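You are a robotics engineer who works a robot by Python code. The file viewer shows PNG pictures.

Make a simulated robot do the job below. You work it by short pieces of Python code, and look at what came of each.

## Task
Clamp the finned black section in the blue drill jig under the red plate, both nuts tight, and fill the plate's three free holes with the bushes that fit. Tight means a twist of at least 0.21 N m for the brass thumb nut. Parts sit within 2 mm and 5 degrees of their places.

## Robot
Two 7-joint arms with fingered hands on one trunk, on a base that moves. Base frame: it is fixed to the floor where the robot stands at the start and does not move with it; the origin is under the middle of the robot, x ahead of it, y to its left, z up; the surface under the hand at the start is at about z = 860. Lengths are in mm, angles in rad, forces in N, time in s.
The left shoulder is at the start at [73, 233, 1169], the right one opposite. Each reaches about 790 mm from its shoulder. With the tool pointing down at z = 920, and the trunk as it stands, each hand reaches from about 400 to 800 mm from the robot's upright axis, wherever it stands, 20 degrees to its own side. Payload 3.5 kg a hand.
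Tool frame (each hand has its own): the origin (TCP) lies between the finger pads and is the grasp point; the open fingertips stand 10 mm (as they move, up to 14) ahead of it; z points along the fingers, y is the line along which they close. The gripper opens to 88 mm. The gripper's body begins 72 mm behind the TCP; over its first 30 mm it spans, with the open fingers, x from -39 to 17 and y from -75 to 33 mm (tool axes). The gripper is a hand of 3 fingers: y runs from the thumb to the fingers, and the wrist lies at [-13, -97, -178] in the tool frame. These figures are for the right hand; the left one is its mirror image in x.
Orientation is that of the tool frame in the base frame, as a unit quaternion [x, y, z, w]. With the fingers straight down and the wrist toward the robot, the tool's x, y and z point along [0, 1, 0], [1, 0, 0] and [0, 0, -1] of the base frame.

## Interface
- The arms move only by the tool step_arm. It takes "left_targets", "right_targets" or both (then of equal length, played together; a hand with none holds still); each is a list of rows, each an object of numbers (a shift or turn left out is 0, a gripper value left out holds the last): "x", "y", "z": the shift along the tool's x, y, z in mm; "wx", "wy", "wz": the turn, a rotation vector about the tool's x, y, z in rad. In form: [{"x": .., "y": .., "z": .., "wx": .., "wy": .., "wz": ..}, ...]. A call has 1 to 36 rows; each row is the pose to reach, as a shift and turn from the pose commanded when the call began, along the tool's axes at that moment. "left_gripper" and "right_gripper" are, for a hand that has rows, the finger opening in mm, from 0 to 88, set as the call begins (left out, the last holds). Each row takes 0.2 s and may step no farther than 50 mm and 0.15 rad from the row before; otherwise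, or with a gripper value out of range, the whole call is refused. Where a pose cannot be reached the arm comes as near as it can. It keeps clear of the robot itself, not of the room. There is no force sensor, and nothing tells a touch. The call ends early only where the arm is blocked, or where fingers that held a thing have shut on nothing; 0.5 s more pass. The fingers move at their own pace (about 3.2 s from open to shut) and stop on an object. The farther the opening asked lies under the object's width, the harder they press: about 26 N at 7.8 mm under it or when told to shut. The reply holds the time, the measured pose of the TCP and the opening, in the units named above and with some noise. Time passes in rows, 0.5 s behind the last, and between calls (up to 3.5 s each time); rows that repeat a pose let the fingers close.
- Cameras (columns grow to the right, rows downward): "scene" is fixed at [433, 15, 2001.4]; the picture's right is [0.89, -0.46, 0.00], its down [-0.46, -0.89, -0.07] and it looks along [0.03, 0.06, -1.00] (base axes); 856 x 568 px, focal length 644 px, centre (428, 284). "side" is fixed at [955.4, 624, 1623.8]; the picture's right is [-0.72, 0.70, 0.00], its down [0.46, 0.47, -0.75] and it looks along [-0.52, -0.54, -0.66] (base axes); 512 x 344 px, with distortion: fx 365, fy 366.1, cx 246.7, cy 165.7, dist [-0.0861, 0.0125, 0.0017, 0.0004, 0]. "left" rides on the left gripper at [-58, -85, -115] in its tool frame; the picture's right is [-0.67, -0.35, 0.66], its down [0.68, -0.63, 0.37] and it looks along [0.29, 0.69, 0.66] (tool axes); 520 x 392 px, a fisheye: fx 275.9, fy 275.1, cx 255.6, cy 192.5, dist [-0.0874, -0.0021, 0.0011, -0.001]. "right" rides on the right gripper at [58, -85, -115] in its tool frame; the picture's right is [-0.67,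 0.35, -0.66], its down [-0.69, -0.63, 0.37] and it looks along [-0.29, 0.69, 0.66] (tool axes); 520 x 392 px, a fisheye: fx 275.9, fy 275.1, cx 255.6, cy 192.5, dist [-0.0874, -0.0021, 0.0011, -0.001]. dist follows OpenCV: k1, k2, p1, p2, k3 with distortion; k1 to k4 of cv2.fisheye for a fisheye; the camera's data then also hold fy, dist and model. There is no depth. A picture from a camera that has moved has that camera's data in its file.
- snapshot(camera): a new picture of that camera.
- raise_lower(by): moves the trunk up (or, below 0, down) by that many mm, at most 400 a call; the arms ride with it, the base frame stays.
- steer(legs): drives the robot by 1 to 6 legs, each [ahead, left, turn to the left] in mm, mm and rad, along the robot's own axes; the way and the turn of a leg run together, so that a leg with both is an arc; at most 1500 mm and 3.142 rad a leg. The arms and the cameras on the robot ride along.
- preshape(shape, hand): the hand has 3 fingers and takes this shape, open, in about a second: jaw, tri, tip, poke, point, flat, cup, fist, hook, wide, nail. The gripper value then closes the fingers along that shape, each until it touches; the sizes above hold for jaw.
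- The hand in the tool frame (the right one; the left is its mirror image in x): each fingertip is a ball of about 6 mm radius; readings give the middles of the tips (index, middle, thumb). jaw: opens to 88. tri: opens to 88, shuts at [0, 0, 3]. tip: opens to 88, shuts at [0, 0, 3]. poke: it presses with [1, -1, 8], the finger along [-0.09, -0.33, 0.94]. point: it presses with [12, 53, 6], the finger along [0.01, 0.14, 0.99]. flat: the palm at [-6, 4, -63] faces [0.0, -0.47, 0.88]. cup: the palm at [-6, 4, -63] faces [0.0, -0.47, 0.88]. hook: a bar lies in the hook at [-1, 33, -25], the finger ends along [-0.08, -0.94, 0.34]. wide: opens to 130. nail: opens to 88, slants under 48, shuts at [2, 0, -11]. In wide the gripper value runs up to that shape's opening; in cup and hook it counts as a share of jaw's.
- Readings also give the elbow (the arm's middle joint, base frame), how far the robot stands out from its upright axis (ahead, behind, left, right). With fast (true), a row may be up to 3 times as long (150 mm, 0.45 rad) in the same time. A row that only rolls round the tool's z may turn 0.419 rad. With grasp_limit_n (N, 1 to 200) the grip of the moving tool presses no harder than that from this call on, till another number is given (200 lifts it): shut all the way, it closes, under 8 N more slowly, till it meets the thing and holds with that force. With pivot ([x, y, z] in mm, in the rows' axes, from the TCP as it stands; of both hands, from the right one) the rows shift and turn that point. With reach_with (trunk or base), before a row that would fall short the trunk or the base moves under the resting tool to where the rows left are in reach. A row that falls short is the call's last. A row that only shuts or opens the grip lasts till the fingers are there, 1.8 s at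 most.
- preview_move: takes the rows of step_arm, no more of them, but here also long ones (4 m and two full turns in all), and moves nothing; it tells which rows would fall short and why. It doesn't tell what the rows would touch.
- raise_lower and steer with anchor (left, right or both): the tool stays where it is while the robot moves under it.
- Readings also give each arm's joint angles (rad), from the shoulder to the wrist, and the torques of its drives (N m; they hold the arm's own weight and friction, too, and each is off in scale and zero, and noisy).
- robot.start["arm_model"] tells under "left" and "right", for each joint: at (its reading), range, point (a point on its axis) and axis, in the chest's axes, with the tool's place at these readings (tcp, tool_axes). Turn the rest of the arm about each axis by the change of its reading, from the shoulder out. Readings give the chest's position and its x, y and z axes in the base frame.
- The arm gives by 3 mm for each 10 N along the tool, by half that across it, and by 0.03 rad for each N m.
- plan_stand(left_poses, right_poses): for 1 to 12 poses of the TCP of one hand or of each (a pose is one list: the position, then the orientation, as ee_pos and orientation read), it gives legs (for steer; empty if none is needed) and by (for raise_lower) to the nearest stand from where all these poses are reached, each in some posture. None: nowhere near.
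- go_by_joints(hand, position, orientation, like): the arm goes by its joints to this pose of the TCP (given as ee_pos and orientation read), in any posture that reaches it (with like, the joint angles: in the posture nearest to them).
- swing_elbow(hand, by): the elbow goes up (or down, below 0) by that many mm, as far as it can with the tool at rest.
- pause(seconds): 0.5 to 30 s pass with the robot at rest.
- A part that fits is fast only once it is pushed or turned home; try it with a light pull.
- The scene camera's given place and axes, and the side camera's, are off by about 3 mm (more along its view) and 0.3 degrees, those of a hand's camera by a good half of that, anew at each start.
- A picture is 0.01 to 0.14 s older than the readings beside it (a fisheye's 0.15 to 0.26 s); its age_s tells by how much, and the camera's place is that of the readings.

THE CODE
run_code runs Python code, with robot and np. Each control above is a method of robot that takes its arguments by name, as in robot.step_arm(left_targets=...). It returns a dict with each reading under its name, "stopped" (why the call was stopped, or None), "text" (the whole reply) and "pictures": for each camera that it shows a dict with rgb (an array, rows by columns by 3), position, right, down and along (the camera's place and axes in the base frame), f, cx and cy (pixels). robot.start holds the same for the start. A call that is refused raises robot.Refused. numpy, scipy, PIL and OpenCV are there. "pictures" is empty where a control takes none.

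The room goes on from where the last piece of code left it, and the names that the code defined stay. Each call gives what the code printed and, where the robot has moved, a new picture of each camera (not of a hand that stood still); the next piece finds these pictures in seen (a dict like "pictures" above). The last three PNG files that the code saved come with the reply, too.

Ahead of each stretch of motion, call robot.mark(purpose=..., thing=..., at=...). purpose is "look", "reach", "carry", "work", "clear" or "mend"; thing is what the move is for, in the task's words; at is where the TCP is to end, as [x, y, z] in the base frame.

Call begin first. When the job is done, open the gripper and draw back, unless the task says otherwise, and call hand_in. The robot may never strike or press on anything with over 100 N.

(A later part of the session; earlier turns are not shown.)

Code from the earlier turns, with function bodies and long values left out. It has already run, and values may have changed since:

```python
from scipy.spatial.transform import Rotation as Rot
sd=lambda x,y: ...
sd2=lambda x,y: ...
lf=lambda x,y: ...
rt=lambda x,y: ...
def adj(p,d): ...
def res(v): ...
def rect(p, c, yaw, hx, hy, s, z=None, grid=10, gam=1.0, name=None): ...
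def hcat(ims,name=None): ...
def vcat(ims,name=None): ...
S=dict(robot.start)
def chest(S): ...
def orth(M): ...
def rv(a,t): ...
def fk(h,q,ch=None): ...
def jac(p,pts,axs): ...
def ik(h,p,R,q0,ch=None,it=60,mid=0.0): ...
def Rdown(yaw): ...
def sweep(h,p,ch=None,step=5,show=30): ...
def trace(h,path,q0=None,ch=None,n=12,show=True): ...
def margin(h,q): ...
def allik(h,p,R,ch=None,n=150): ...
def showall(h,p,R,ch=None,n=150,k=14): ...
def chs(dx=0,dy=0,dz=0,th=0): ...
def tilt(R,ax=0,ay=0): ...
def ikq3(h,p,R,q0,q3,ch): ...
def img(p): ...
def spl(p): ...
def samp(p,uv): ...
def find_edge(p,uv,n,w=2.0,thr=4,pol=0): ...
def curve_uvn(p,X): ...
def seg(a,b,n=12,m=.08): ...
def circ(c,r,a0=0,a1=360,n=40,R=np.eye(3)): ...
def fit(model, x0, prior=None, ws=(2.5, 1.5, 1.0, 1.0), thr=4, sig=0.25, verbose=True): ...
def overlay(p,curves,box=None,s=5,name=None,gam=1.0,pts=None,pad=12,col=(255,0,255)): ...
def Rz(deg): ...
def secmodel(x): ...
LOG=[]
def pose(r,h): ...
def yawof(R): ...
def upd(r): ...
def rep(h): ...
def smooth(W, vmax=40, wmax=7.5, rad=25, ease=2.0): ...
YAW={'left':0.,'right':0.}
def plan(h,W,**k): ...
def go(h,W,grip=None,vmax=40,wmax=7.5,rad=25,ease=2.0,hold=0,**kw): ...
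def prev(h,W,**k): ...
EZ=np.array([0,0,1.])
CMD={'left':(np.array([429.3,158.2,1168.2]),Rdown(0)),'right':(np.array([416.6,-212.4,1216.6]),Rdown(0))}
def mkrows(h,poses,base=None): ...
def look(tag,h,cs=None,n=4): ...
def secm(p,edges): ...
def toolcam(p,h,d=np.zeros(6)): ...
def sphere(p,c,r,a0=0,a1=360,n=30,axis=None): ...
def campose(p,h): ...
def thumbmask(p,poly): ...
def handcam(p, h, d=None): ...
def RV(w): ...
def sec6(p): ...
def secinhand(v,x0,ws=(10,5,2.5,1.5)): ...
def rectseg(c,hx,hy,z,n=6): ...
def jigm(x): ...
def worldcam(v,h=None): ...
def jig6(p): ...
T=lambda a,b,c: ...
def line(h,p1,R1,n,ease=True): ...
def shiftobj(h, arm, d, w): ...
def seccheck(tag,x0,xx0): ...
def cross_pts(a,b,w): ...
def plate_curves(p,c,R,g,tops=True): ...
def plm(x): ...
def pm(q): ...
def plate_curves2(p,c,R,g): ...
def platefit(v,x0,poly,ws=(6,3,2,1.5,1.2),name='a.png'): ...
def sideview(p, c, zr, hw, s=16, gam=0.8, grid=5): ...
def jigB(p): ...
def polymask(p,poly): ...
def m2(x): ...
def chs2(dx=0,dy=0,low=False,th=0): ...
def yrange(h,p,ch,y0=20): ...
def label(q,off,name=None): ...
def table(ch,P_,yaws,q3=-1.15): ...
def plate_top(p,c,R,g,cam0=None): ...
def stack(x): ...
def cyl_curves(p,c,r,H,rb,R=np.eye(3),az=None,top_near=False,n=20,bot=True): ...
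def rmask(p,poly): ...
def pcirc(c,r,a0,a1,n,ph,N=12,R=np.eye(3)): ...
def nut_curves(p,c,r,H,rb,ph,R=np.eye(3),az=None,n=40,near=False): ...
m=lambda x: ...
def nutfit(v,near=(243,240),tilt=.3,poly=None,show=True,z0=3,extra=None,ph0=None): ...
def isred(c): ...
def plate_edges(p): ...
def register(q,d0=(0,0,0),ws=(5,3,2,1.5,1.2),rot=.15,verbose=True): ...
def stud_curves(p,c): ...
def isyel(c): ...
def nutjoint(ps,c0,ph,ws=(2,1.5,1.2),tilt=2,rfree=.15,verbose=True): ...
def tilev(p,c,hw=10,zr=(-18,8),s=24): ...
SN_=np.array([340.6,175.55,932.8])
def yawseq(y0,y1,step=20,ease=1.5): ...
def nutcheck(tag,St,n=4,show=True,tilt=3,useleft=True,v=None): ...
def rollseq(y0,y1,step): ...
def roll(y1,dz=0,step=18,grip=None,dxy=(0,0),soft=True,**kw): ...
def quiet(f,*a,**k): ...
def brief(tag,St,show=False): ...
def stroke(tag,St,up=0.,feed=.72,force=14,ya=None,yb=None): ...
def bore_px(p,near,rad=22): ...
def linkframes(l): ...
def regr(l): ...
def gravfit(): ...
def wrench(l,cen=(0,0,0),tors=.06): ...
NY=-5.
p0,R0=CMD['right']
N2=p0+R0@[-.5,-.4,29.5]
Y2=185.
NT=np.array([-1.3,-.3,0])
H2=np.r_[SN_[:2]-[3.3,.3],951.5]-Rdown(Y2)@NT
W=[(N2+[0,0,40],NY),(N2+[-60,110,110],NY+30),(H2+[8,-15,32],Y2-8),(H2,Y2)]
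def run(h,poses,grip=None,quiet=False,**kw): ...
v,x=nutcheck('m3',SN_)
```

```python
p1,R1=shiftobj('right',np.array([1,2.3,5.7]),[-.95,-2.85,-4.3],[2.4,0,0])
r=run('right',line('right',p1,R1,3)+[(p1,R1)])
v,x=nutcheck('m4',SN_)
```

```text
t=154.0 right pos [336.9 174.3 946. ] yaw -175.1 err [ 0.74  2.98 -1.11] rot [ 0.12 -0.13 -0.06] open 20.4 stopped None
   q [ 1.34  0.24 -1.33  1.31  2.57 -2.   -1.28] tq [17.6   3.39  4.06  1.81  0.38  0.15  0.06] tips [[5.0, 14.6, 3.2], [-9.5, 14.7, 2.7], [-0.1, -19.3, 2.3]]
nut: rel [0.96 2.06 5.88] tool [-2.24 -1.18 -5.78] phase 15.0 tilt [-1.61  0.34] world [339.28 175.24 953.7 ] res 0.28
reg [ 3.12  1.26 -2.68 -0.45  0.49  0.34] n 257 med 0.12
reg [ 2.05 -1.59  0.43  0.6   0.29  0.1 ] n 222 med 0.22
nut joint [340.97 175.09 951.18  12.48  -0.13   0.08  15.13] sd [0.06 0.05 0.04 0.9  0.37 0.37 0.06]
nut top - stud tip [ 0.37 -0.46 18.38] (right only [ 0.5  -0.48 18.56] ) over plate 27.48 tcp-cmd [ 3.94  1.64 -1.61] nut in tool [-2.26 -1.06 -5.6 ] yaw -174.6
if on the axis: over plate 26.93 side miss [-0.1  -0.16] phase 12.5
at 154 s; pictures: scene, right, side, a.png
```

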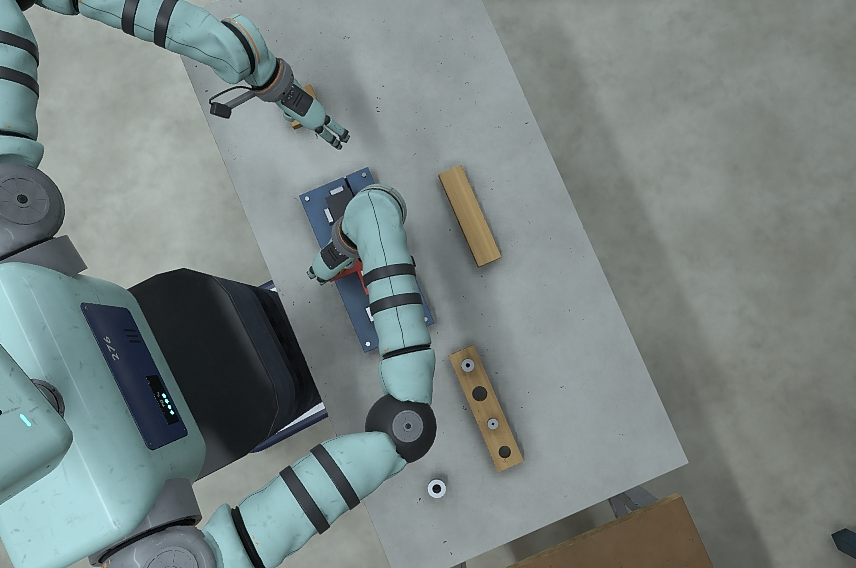

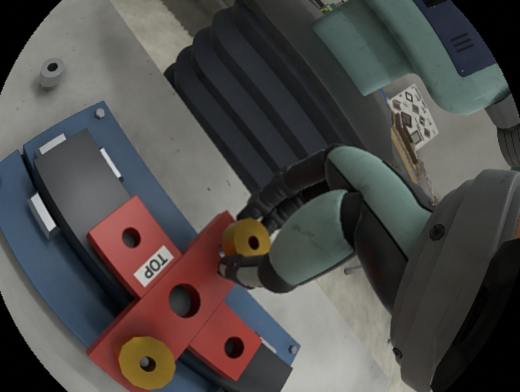

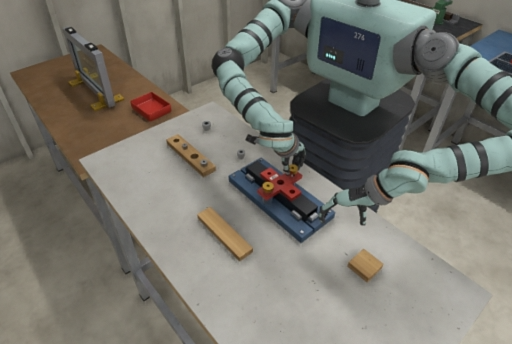

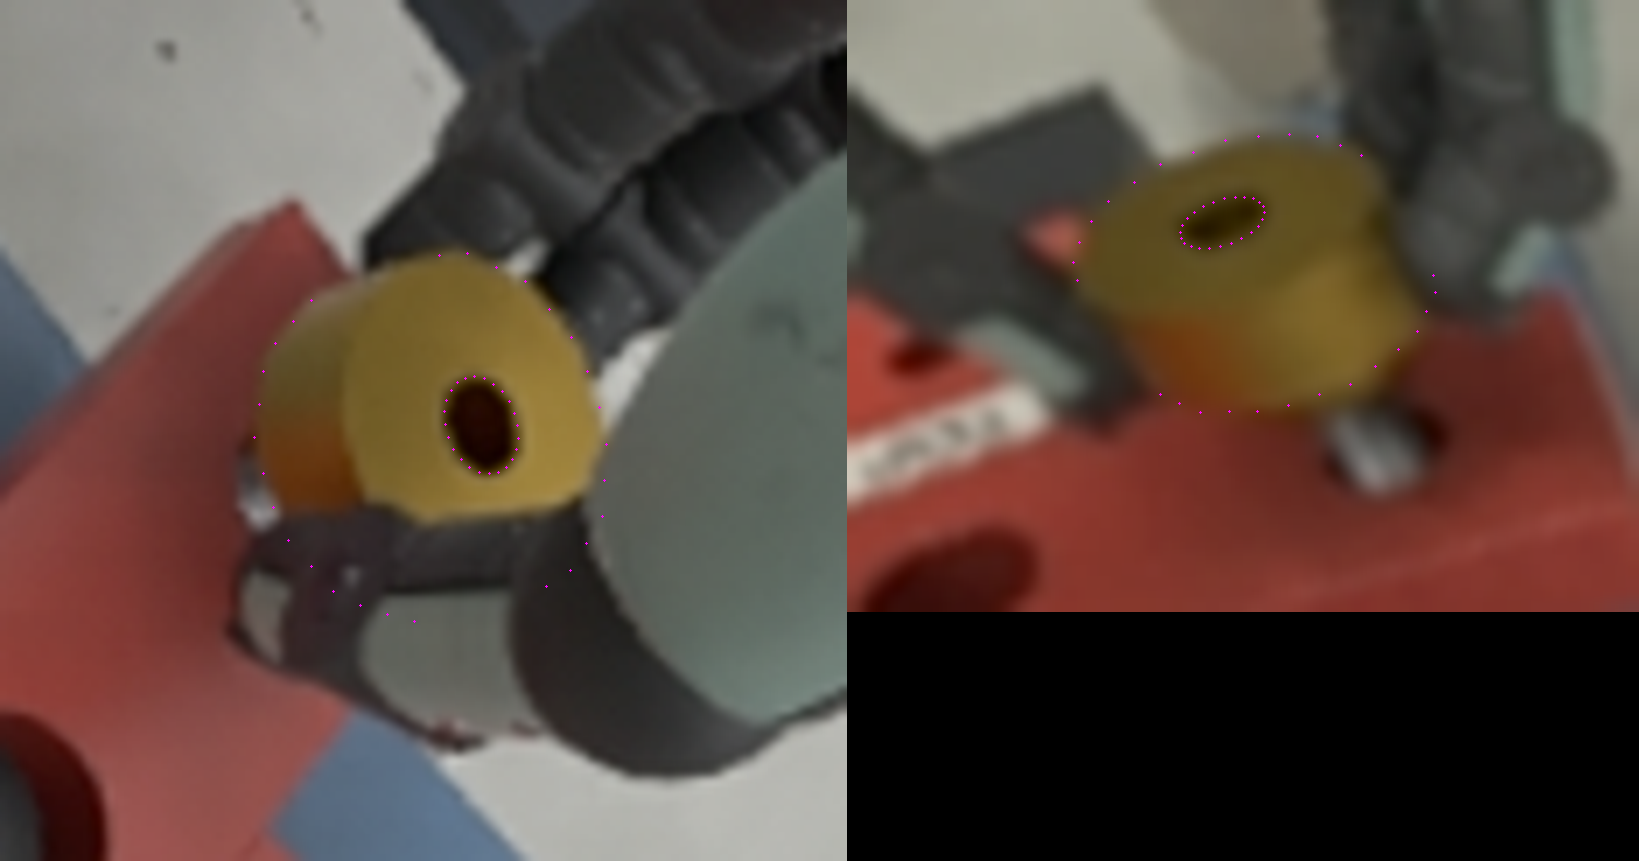

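```python
p0,R1=CMD['right']; p1=p0+[-.35,.45,-7.2]
r=run('right',[(p1+[0,0,z],R1) for z in (6,4,2,.6,0,0)])
v,x=nutcheck('m5',SN_); print(wrench(LOG[-1]))
```

```text
t=155.3 right pos [337.3 173.5 941.3] yaw -175.0 err [1.49 1.73 1.39] rot [ 0.12 -0.13  0.03] open 19.8 stopped None
   q [ 1.32  0.23 -1.33  1.31  2.56 -2.   -1.28] tq [16.38  3.21  2.87  2.02  0.2   0.19  0.08] tips [[5.1, 14.0, 2.6], [-9.5, 14.7, 2.7], [-0.2, -18.7, 2.5]]
nut: rel [1.43 1.89 6.1 ] tool [-2.03 -1.65 -6.  ] phase 12.8 tilt [-0.59  0.59] world [337.07 174.1  947.26] res 0.28
reg [ 4.38  1.36 -2.18 -0.14  0.28  0.21] n 255 med 0.11
reg [ 1.55 -1.91 -2.58  0.16  0.05  0.05] n 216 med 0.24
nut joint [340.31 175.21 944.8   13.87  -0.13   0.33  15.27] sd [0.07 0.04 0.04 0.94 0.42 0.45 0.06]
nut top - stud tip [-0.29 -0.34 12.  ] (right only [ 0.1  -0.71 12.59] ) over plate 21.10 tcp-cmd [ 3.43  1.17 -0.61] nut in tool [-2.41 -1.3  -5.4 ] yaw -174.6
if on the axis: over plate 21.16 side miss [-0.23 -0.37] phase 13.9
(array([-1.03,  1.12,  3.75, -0.  , -0.02, -0.03]), np.float64(0.051))
at 155 s; pictures: scene, right, side, a.png
```

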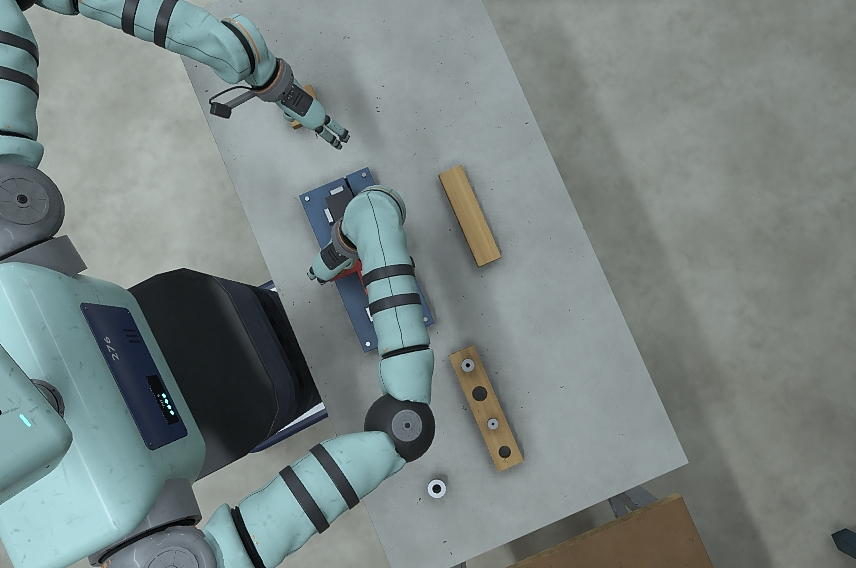

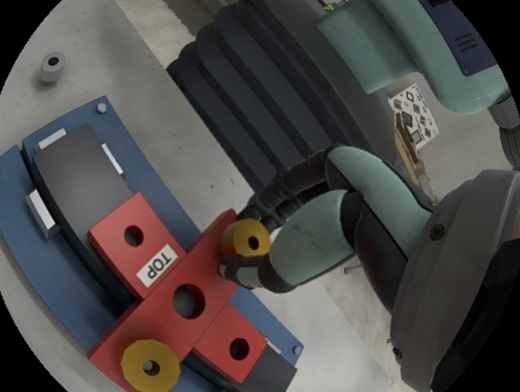

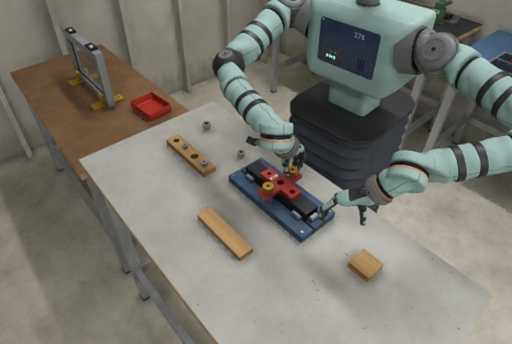

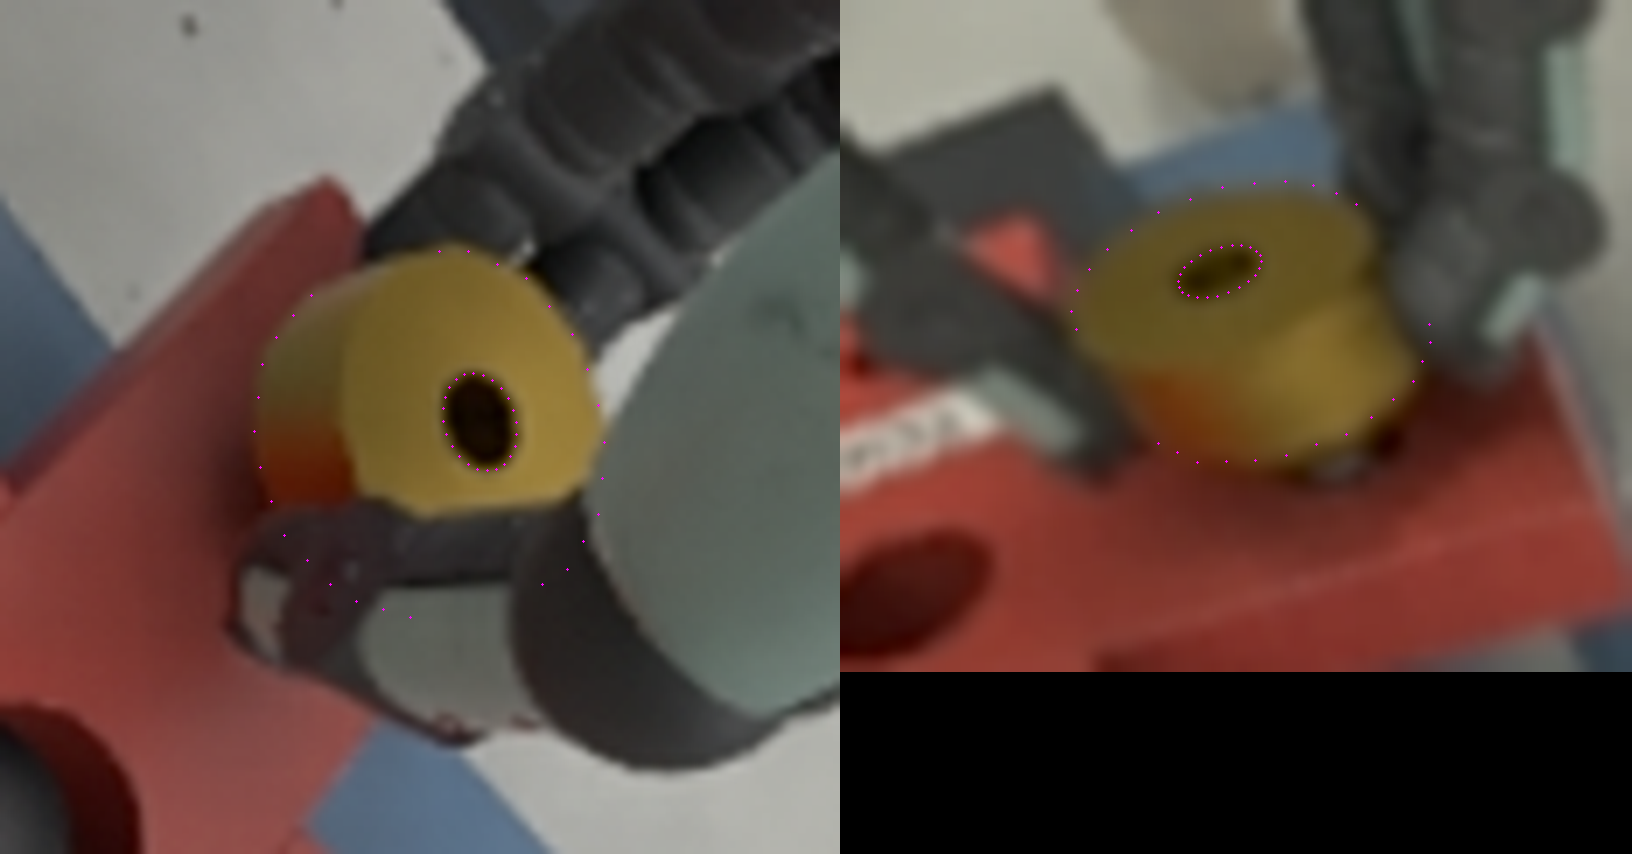

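```python
p0,R0=CMD['right']; NT=np.array([-2.2,-1.3,-5.7])+8.5*R0.T@(-EZ)
AXc=p0+R0@NT+[.1,.2,0]; print(AXc,NT)
robot.mark(purpose='work',thing='second brass thumb nut',at=[float(AXc[0]),float(AXc[1]),940.])
corr=Rot.from_matrix(Rdown(185).T@R0).as_rotvec(); ps=[]
for u in list(yawseq(185,0,8.2,2))+[1]:
    R=Rdown(185-185*u)@Rot.from_rotvec(corr*np.clip((1-u)/.5,0,1)).as_matrix(); ps.append((AXc-R@NT+u*np.array([.3,.5,-.7]),R))
r=run('right',ps)
v,x=nutcheck('m6',SN_,tilt=1); print(wrench(LOG[-1]))
label(v['qr'],np.array([0,0,0])).save('b.png')
```

```text
[337.02 174.03 937.2 ] [-1.85 -1.27  2.79]
t=160.5 right pos [339.4 178.5 940.9] yaw -0.0 err [0.81 2.12 1.61] rot [ 0.16 -0.32  0.  ] open 20.1 stopped None
   q [ 0.83  0.19 -1.18  2.01  1.14 -2.5   2.44] tq [12.73 -1.9   2.7   2.79 -0.82 -0.46  0.15] tips [[3.7, 14.7, 3.0], [-8.2, 15.5, 2.6], [-0.2, -18.7, 2.5]]
nut: rel [-1.88 -1.91  6.4 ] tool [-1.91 -1.87 -6.41] phase 8.8 tilt [-0.43 -1.4 ] world [337.13 175.07 948.37] res 0.29
reg [ 1.82 -3.48 -3.93  0.44  0.04  1.47] n 155 med 0.15
reg [ 1.7  -1.96 -2.17  0.33 -0.01  0.1 ] n 214 med 0.23
nut joint [340.83 174.56 943.43   9.3   -0.31  -1.51  15.03] sd [0.09 0.08 0.09 1.23 0.34 0.42 0.06]
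nut top - stud tip [ 0.23 -0.99 10.63] (right only [-0.15 -0.78 11.1 ] ) over plate 19.73 tcp-cmd [ 3.68  0.4  -1.79] nut in tool [-2.14 -1.49 -5.94] yaw 1.6
if on the axis: over plate 20.50 side miss [-0.38 -0.58] phase 9.3
(array([ 1.65,  2.89,  1.44, -0.02, -0.02,  0.  ]), np.float64(0.071))
at 161 s; pictures: scene, right, side, a.png, b.png
```

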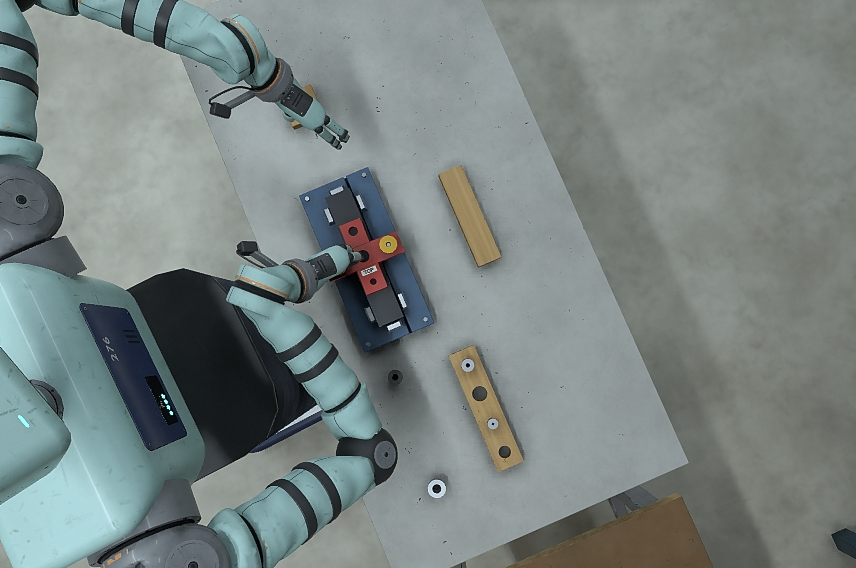

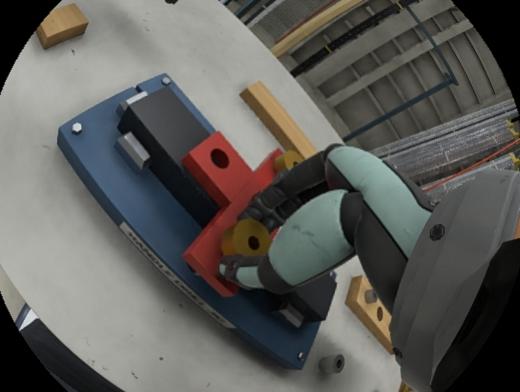

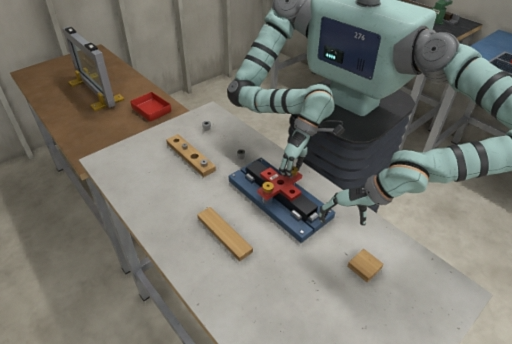

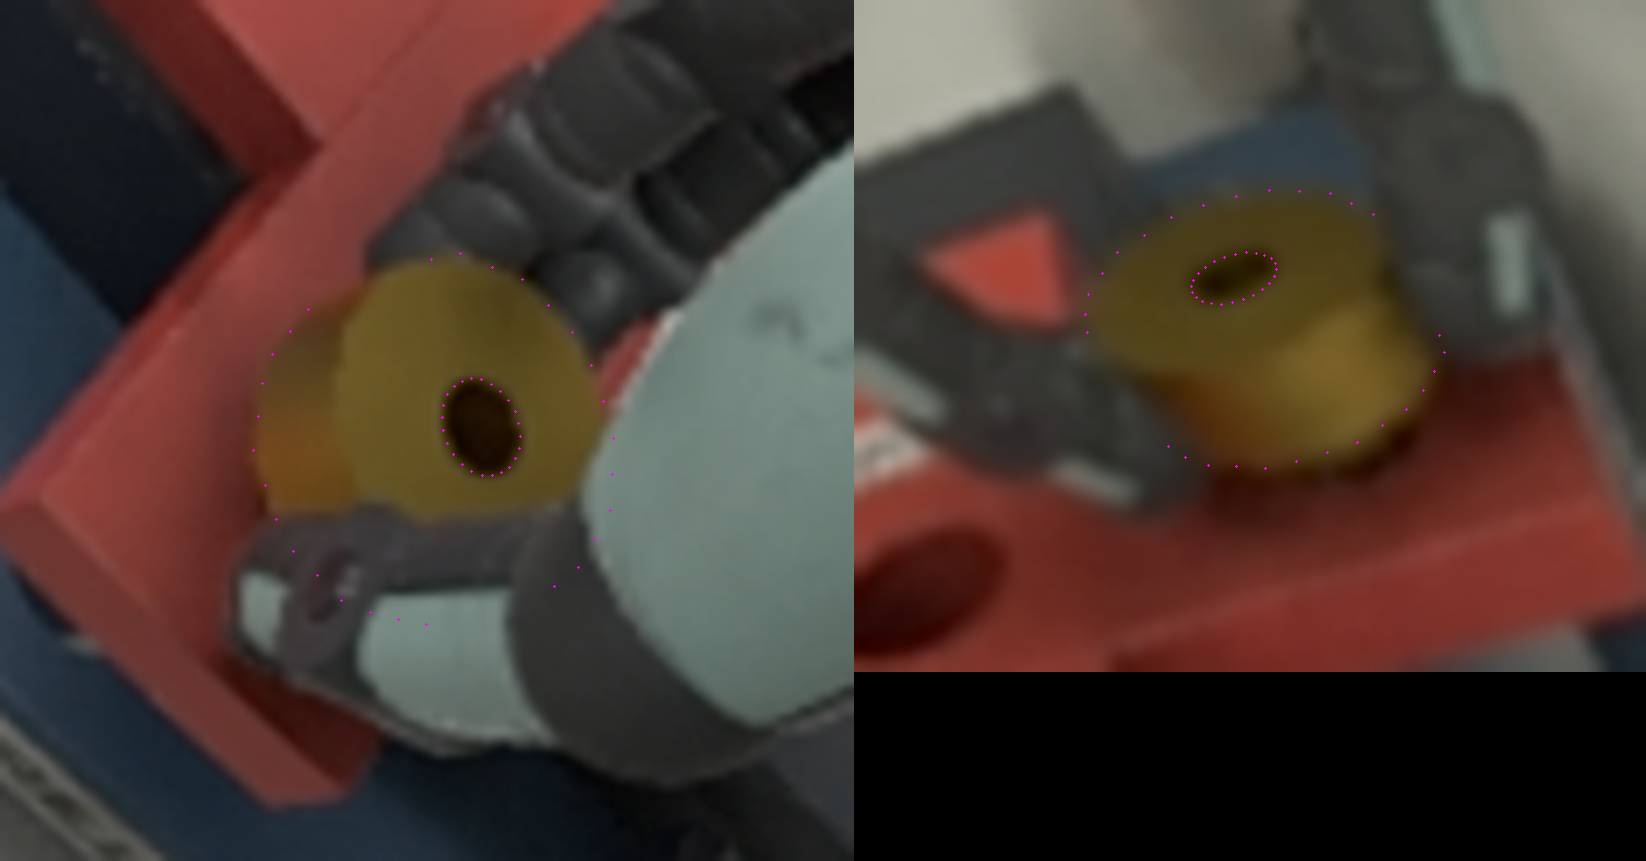

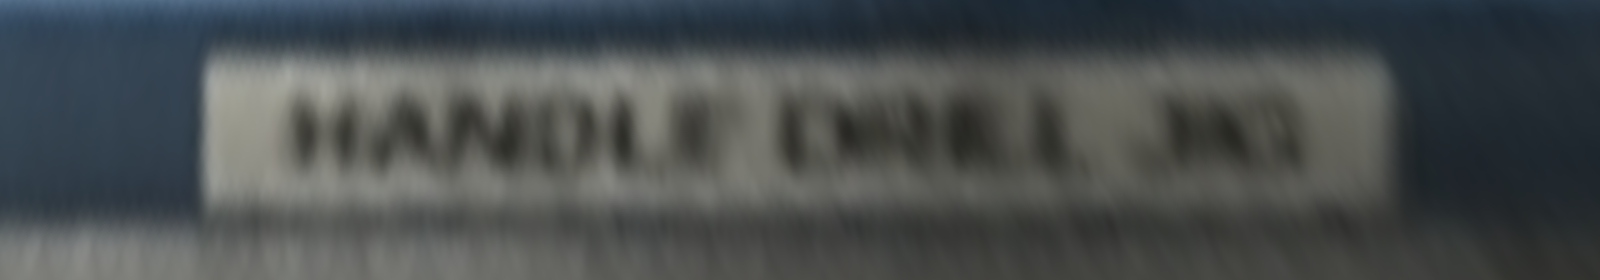

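```python
YA,YB=195.,0.
def stroke(tag,St,up=0.,dxy=(0,0),feed=.68,force=14):
    r=run('right',[CMD['right']],grip=37,quiet=True)
    r=roll(YA,up,step=22,dxy=dxy,quiet=True)
    v=brief(tag,St,True)
    assert np.abs(v['nt'][:2]).max()<2.4 and -6<v['nt'][2]<-1
    r=run('right',[CMD['right']],grip=0,quiet=True,grasp_limit_n=force)
    r=roll(YB,-feed,step=22,quiet=True,soft=False)
    print('   end: tips',S['right_fingertips'],wrench(LOG[-1])[0],'q',S['right_joint angles'][4:])
    return v
p0=CMD['right'][0]
print(robot.preview_move(right_targets=mkrows('right',[(p0,Rdown(y)) for y in list(np.linspace(15,195,12))+list(np.linspace(180,0,12))]))['text'].split('\n')[0])
v=stroke('g0',SN_,up=2.6,dxy=(-1.7,-1.7))
for i in (1,2): v=stroke('g%d'%i,SN_)
```

```text
every row is in reach
g0 t 164.4 h 20.48 / 20.47 phase 9.1 yaw -166.6 nut in tool [ 0.64  0.1  -3.37] tilt [-0.74  0.84] open 36.1 q [ 1.4   0.16 -1.4   1.23  2.64 -2.11 -1.35]
   end: tips [[6.2, 16.5, 2.8], [-8.0, 15.2, 3.4], [-1.3, -17.8, 2.5]] [ 5.7   1.29  2.6  -0.01 -0.03  0.02] q [1.23, -2.442, 2.557]
g1 t 172.8 h 19.86 / 19.81 phase 26.5 yaw -164.6 nut in tool [ 0.71 -0.08 -4.09] tilt [-0.57  0.37] open 35.0 q [ 1.42  0.17 -1.43  1.22  2.65 -2.07 -1.39]
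   end: tips [[5.4, 17.3, 3.2], [-8.8, 15.3, 2.9], [-0.7, -18.0, 2.7]] [ 6.65  1.77  3.42 -0.   -0.01 -0.01] q [1.267, -2.372, 2.615]
g2 t 180.9 h 19.08 / 18.99 phase 13.3 yaw -165.6 nut in tool [ 0.74 -0.23 -4.02] tilt [-0.49  0.59] open 35.0 q [ 1.43  0.17 -1.45  1.21  2.67 -2.05 -1.42]
   end: tips [[5.9, 17.5, 2.6], [-9.3, 15.3, 2.9], [-2.1, -17.5, 1.7]] [ 9.1   4.09  1.24 -0.01 -0.01 -0.21] q [1.286, -2.356, 2.637]
at 185 s; pictures: scene, right, side, a.png
```

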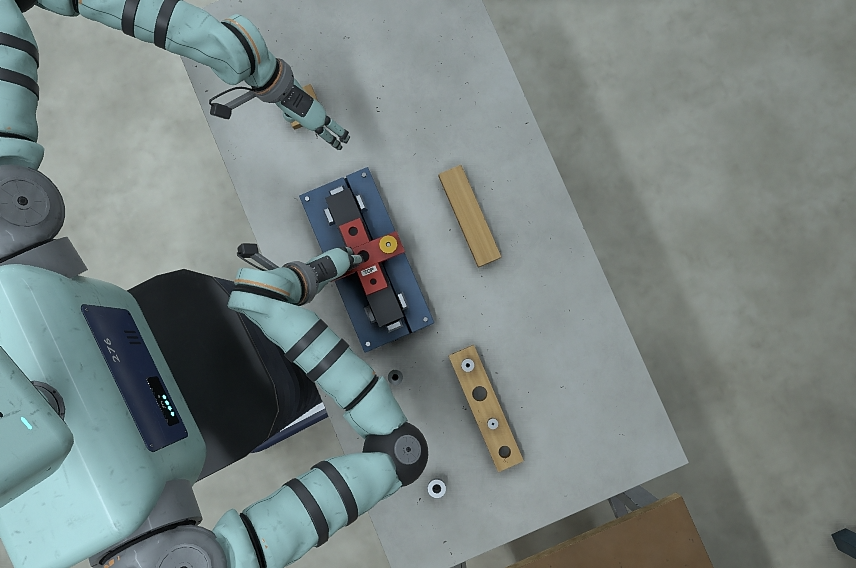

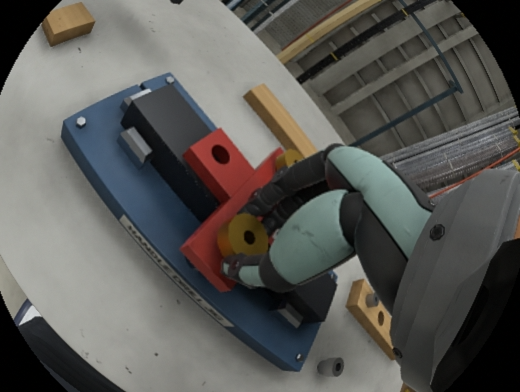

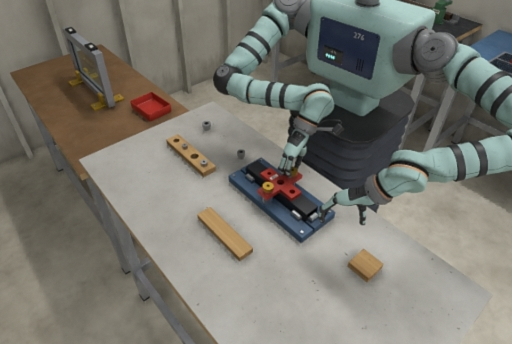

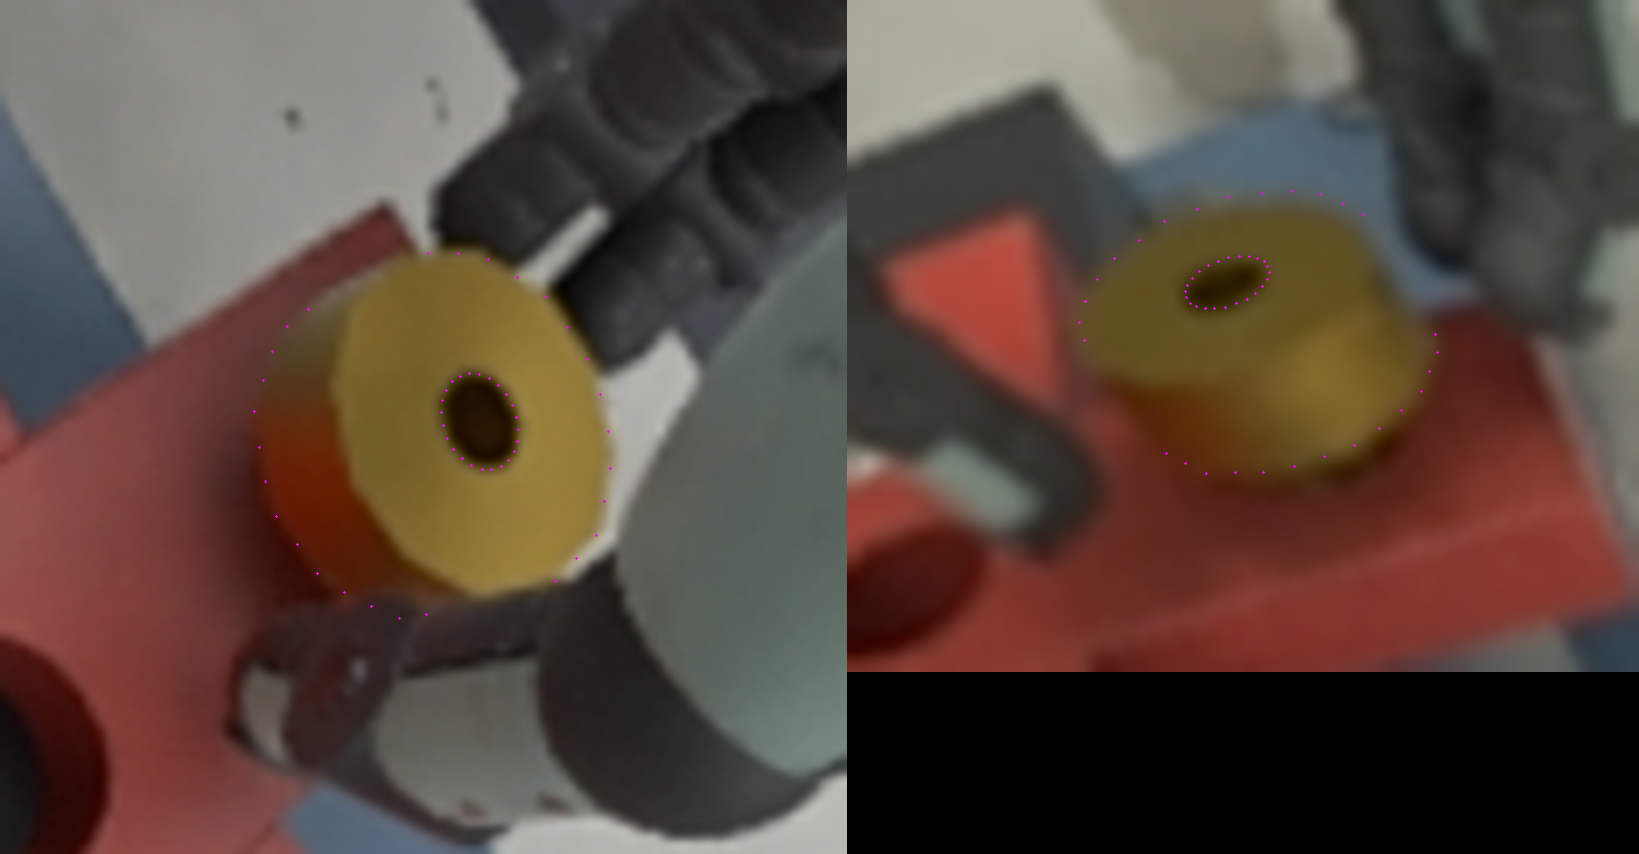

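```python
v=stroke('g3',SN_,up=.6,dxy=(0,-.6))
for i in (4,5):
    v=stroke('g%d'%i,SN_)
    if S['right_fingertips'][2][0]<-4: break
```

```text
g3 t 189.4 h 18.51 / 18.53 phase 10.6 yaw -165.0 nut in tool [-0.21 -0.12 -3.52] tilt [0.16 0.27] open 37.3 q [ 1.44  0.17 -1.46  1.22  2.67 -2.04 -1.42]
   end: tips [[4.3, 17.1, 4.0], [-9.7, 15.6, 2.9], [-1.0, -17.4, 1.9]] [ 4.28  3.11 -0.81 -0.03 -0.02  0.08] q [1.29, -2.328, 2.651]
g4 t 197.7 h 17.91 / 17.90 phase 5.9 yaw -164.6 nut in tool [ 0.08 -0.02 -3.45] tilt [0.26 0.16] open 36.5 q [ 1.45  0.17 -1.48  1.22  2.67 -2.02 -1.44]
   end: tips [[4.9, 16.0, 2.6], [-9.9, 15.4, 3.7], [1.4, -18.4, 1.8]] [-0.87  1.   -0.45 -0.02 -0.    0.05] q [1.29, -2.311, 2.653]
g5 t 205.7 h 17.25 / 17.22 phase 25.0 yaw -165.7 nut in tool [ 0.54 -0.91 -3.78] tilt [0.1  0.25] open 37.7 q [ 1.47  0.17 -1.51  1.22  2.69 -1.99 -1.47]
   end: tips [[5.8, 15.8, 2.5], [-8.8, 14.7, 3.2], [-0.8, -18.2, 3.5]] [ 2.94  0.39  2.44 -0.   -0.01 -0.06] q [1.295, -2.274, 2.667]
at 210 s; pictures: scene, side, a.png
```

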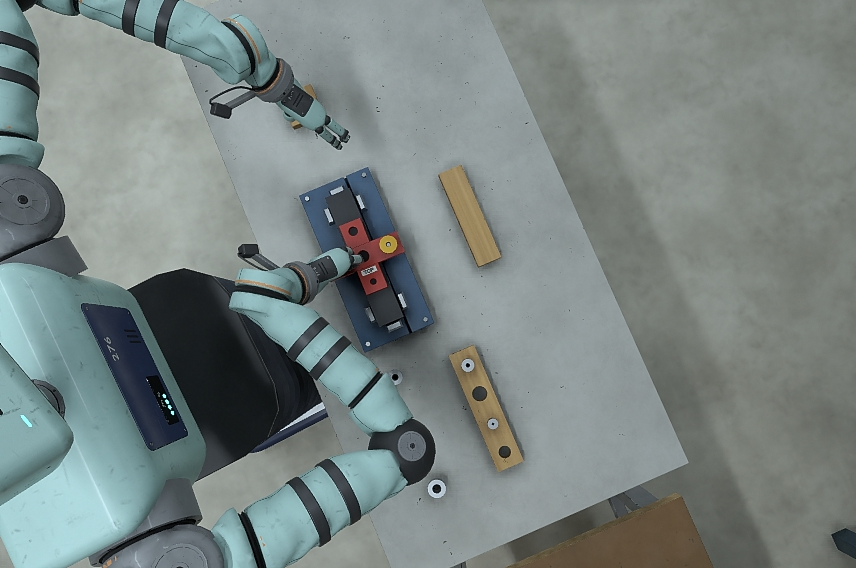

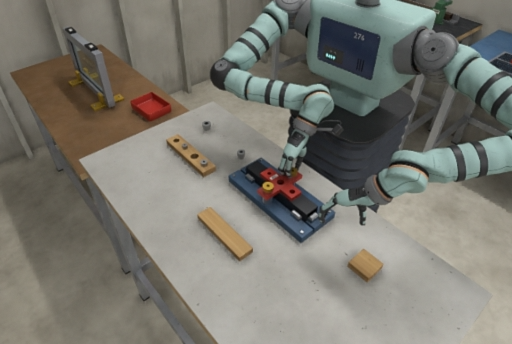

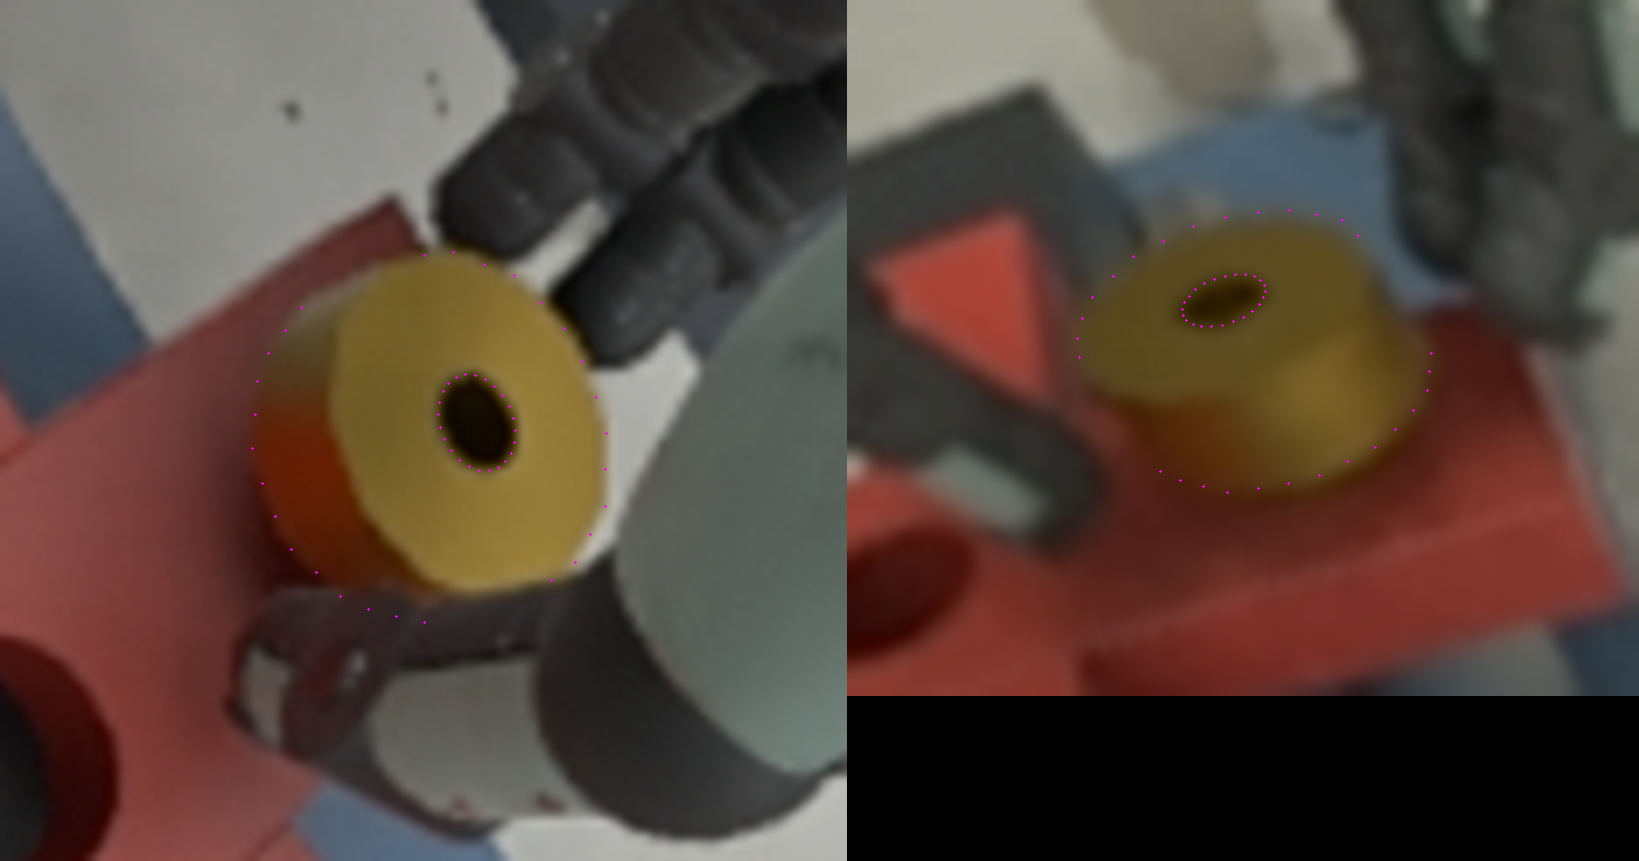

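```python
YB=45.
v=stroke('g6',SN_,feed=.5)
for y in (22,0):
    if S['right_fingertips'][2][0]<-3.3: break
    r=roll(y,-.08,step=9,quiet=True,soft=False); print(y,S['right_fingertips'],wrench(LOG[-1])[0])
v=brief('g6e',SN_,True)
```

```text
g6 t 214.2 h 16.52 / 16.55 phase 7.0 yaw -164.9 nut in tool [ 0.27 -0.25 -4.13] tilt [0.15 0.42] open 35.2 q [ 1.45  0.17 -1.49  1.22  2.67 -2.01 -1.44]
   end: tips [[6.2, 16.3, 3.7], [-9.3, 15.0, 3.3], [-2.1, -18.1, 1.4]] [-0.04 -0.02  1.58  0.02 -0.01  0.08] q [0.946, -1.391, 1.576]
22 [[7.0, 16.2, 3.8], [-10.3, 14.5, 3.2], [-2.1, -18.1, 1.4]] [ 1.23 -1.61 -0.26 -0.01 -0.    0.18]
0 [[6.0, 14.5, 3.7], [-10.2, 15.3, 3.5], [-3.1, -18.3, 1.9]] [ 2.31  1.44  2.13 -0.02 -0.01  0.21]
g6e t 220.9 h 16.48 / 15.50 phase 17.7 yaw 1.1 nut in tool [ 1.3   0.51 -4.14] tilt [ 0.42 -0.73] open 18.8 q [ 1.14  0.3  -1.41  2.03  1.28 -2.29  2.65]
at 221 s; pictures: scene, side, a.png
```

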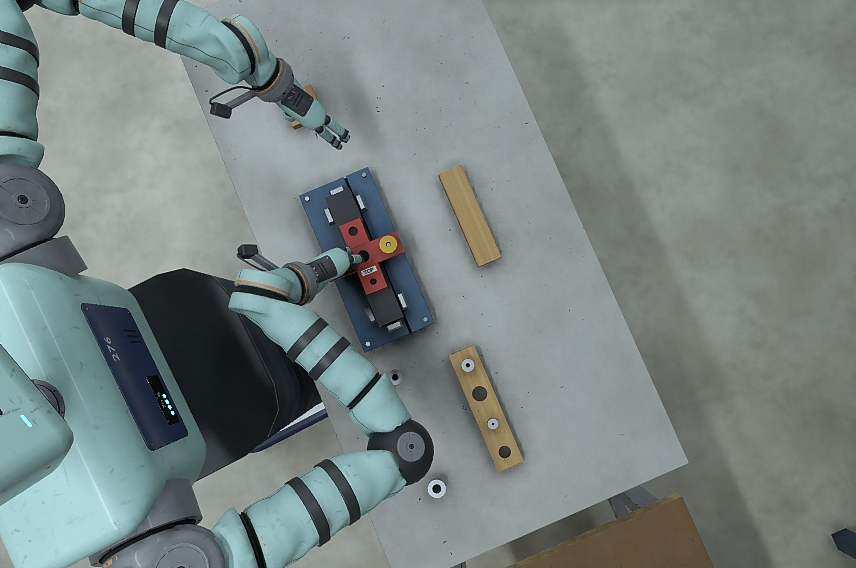

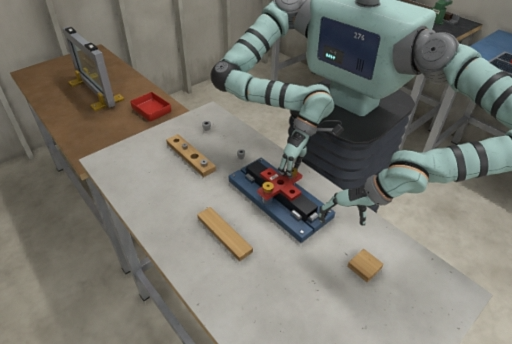

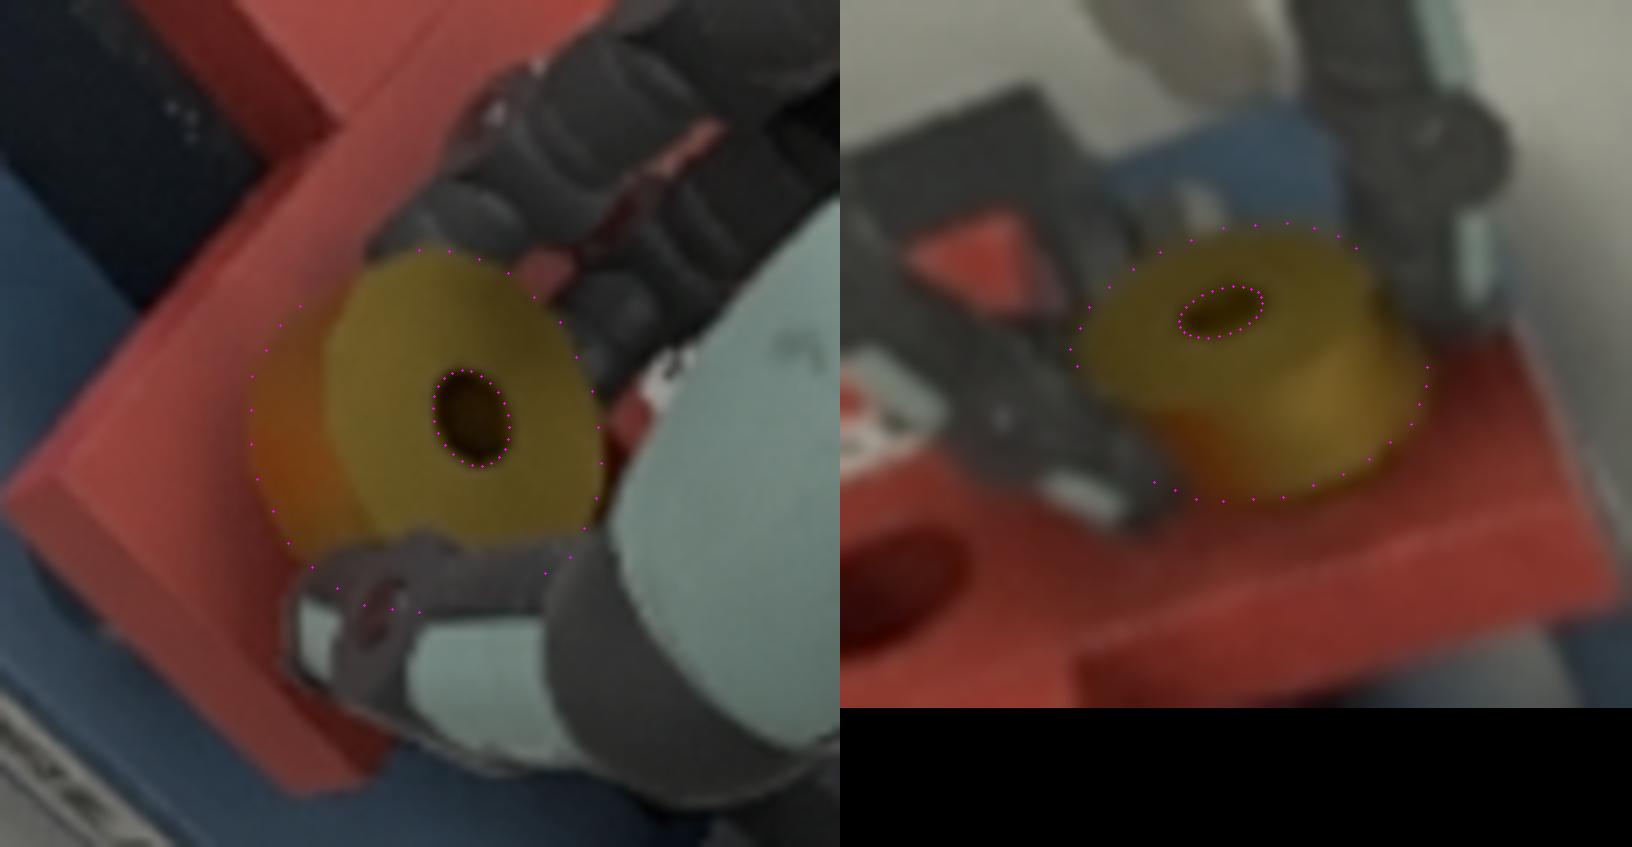

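```python
r=run('right',[CMD['right']],grip=37,quiet=True)
r=roll(90,.7,step=22,quiet=True)
v=brief('gt0',SN_,True); GTH=gravfit()
r=run('right',[CMD['right']],grip=0,grasp_limit_n=200); print(wrench(LOG[-1]))
r=roll(68,0,step=6)
v=brief('gt1',SN_,True); print(wrench(LOG[-1],np.r_[v['nt'][:2],3]))
```

```text
gt0 t 224.2 h 16.01 / 16.96 phase 17.7 yaw 90.0 nut in tool [ 0.69  1.3  -4.38] tilt [ 0.07 -0.1 ] open 37.3 q [ 1.41  0.64 -1.62  1.93  1.43 -0.67  0.27]
58 [0.54 0.61 0.18 0.22 0.05 0.05 0.03]
t=225.7 right pos [338.4 175.7 936.2] yaw 89.7 err [ 1.51  1.62 -2.25] rot [ 0.11 -0.11 -0.34] open 19.9 stopped None
   q [ 1.41  0.64 -1.62  1.93  1.43 -0.67  0.28] tq [17.38  5.43  4.41  0.89 -0.16  0.38  0.02] tips [[7.2, 14.7, 3.7], [-10.6, 16.4, 3.2], [0.6, -17.1, 2.5]]
(array([-1.05,  0.43, -0.11, -0.02,  0.02, -0.07]), np.float64(0.058))
t=227.6 right pos [334.8 176.9 938.7] yaw 68.2 err [-2.09  2.82  0.25] rot [0.25 0.07 0.21] open 18.2 stopped None
   q [ 1.28  0.63 -1.52  2.05  1.04 -0.97  0.99] tq [17.74  9.86  4.75 -1.63 -1.48 -1.73  0.  ] tips [[6.2, 14.9, 3.1], [-11.4, 16.5, 2.1], [-2.2, -17.2, 2.2]]
gt1 t 227.6 h 15.86 / 15.76 phase 17.8 yaw 68.5 nut in tool [-1.14  1.2  -3.76] tilt [ 1.24 -0.61] open 18.2 q [ 1.28  0.63 -1.52  2.05  1.04 -0.97  0.99]
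(array([-10.51,  -2.65,  -1.88,  -0.02,  -0.03,   0.31]), np.float64(0.055))
at 228 s; pictures: scene, right, side, a.png
```

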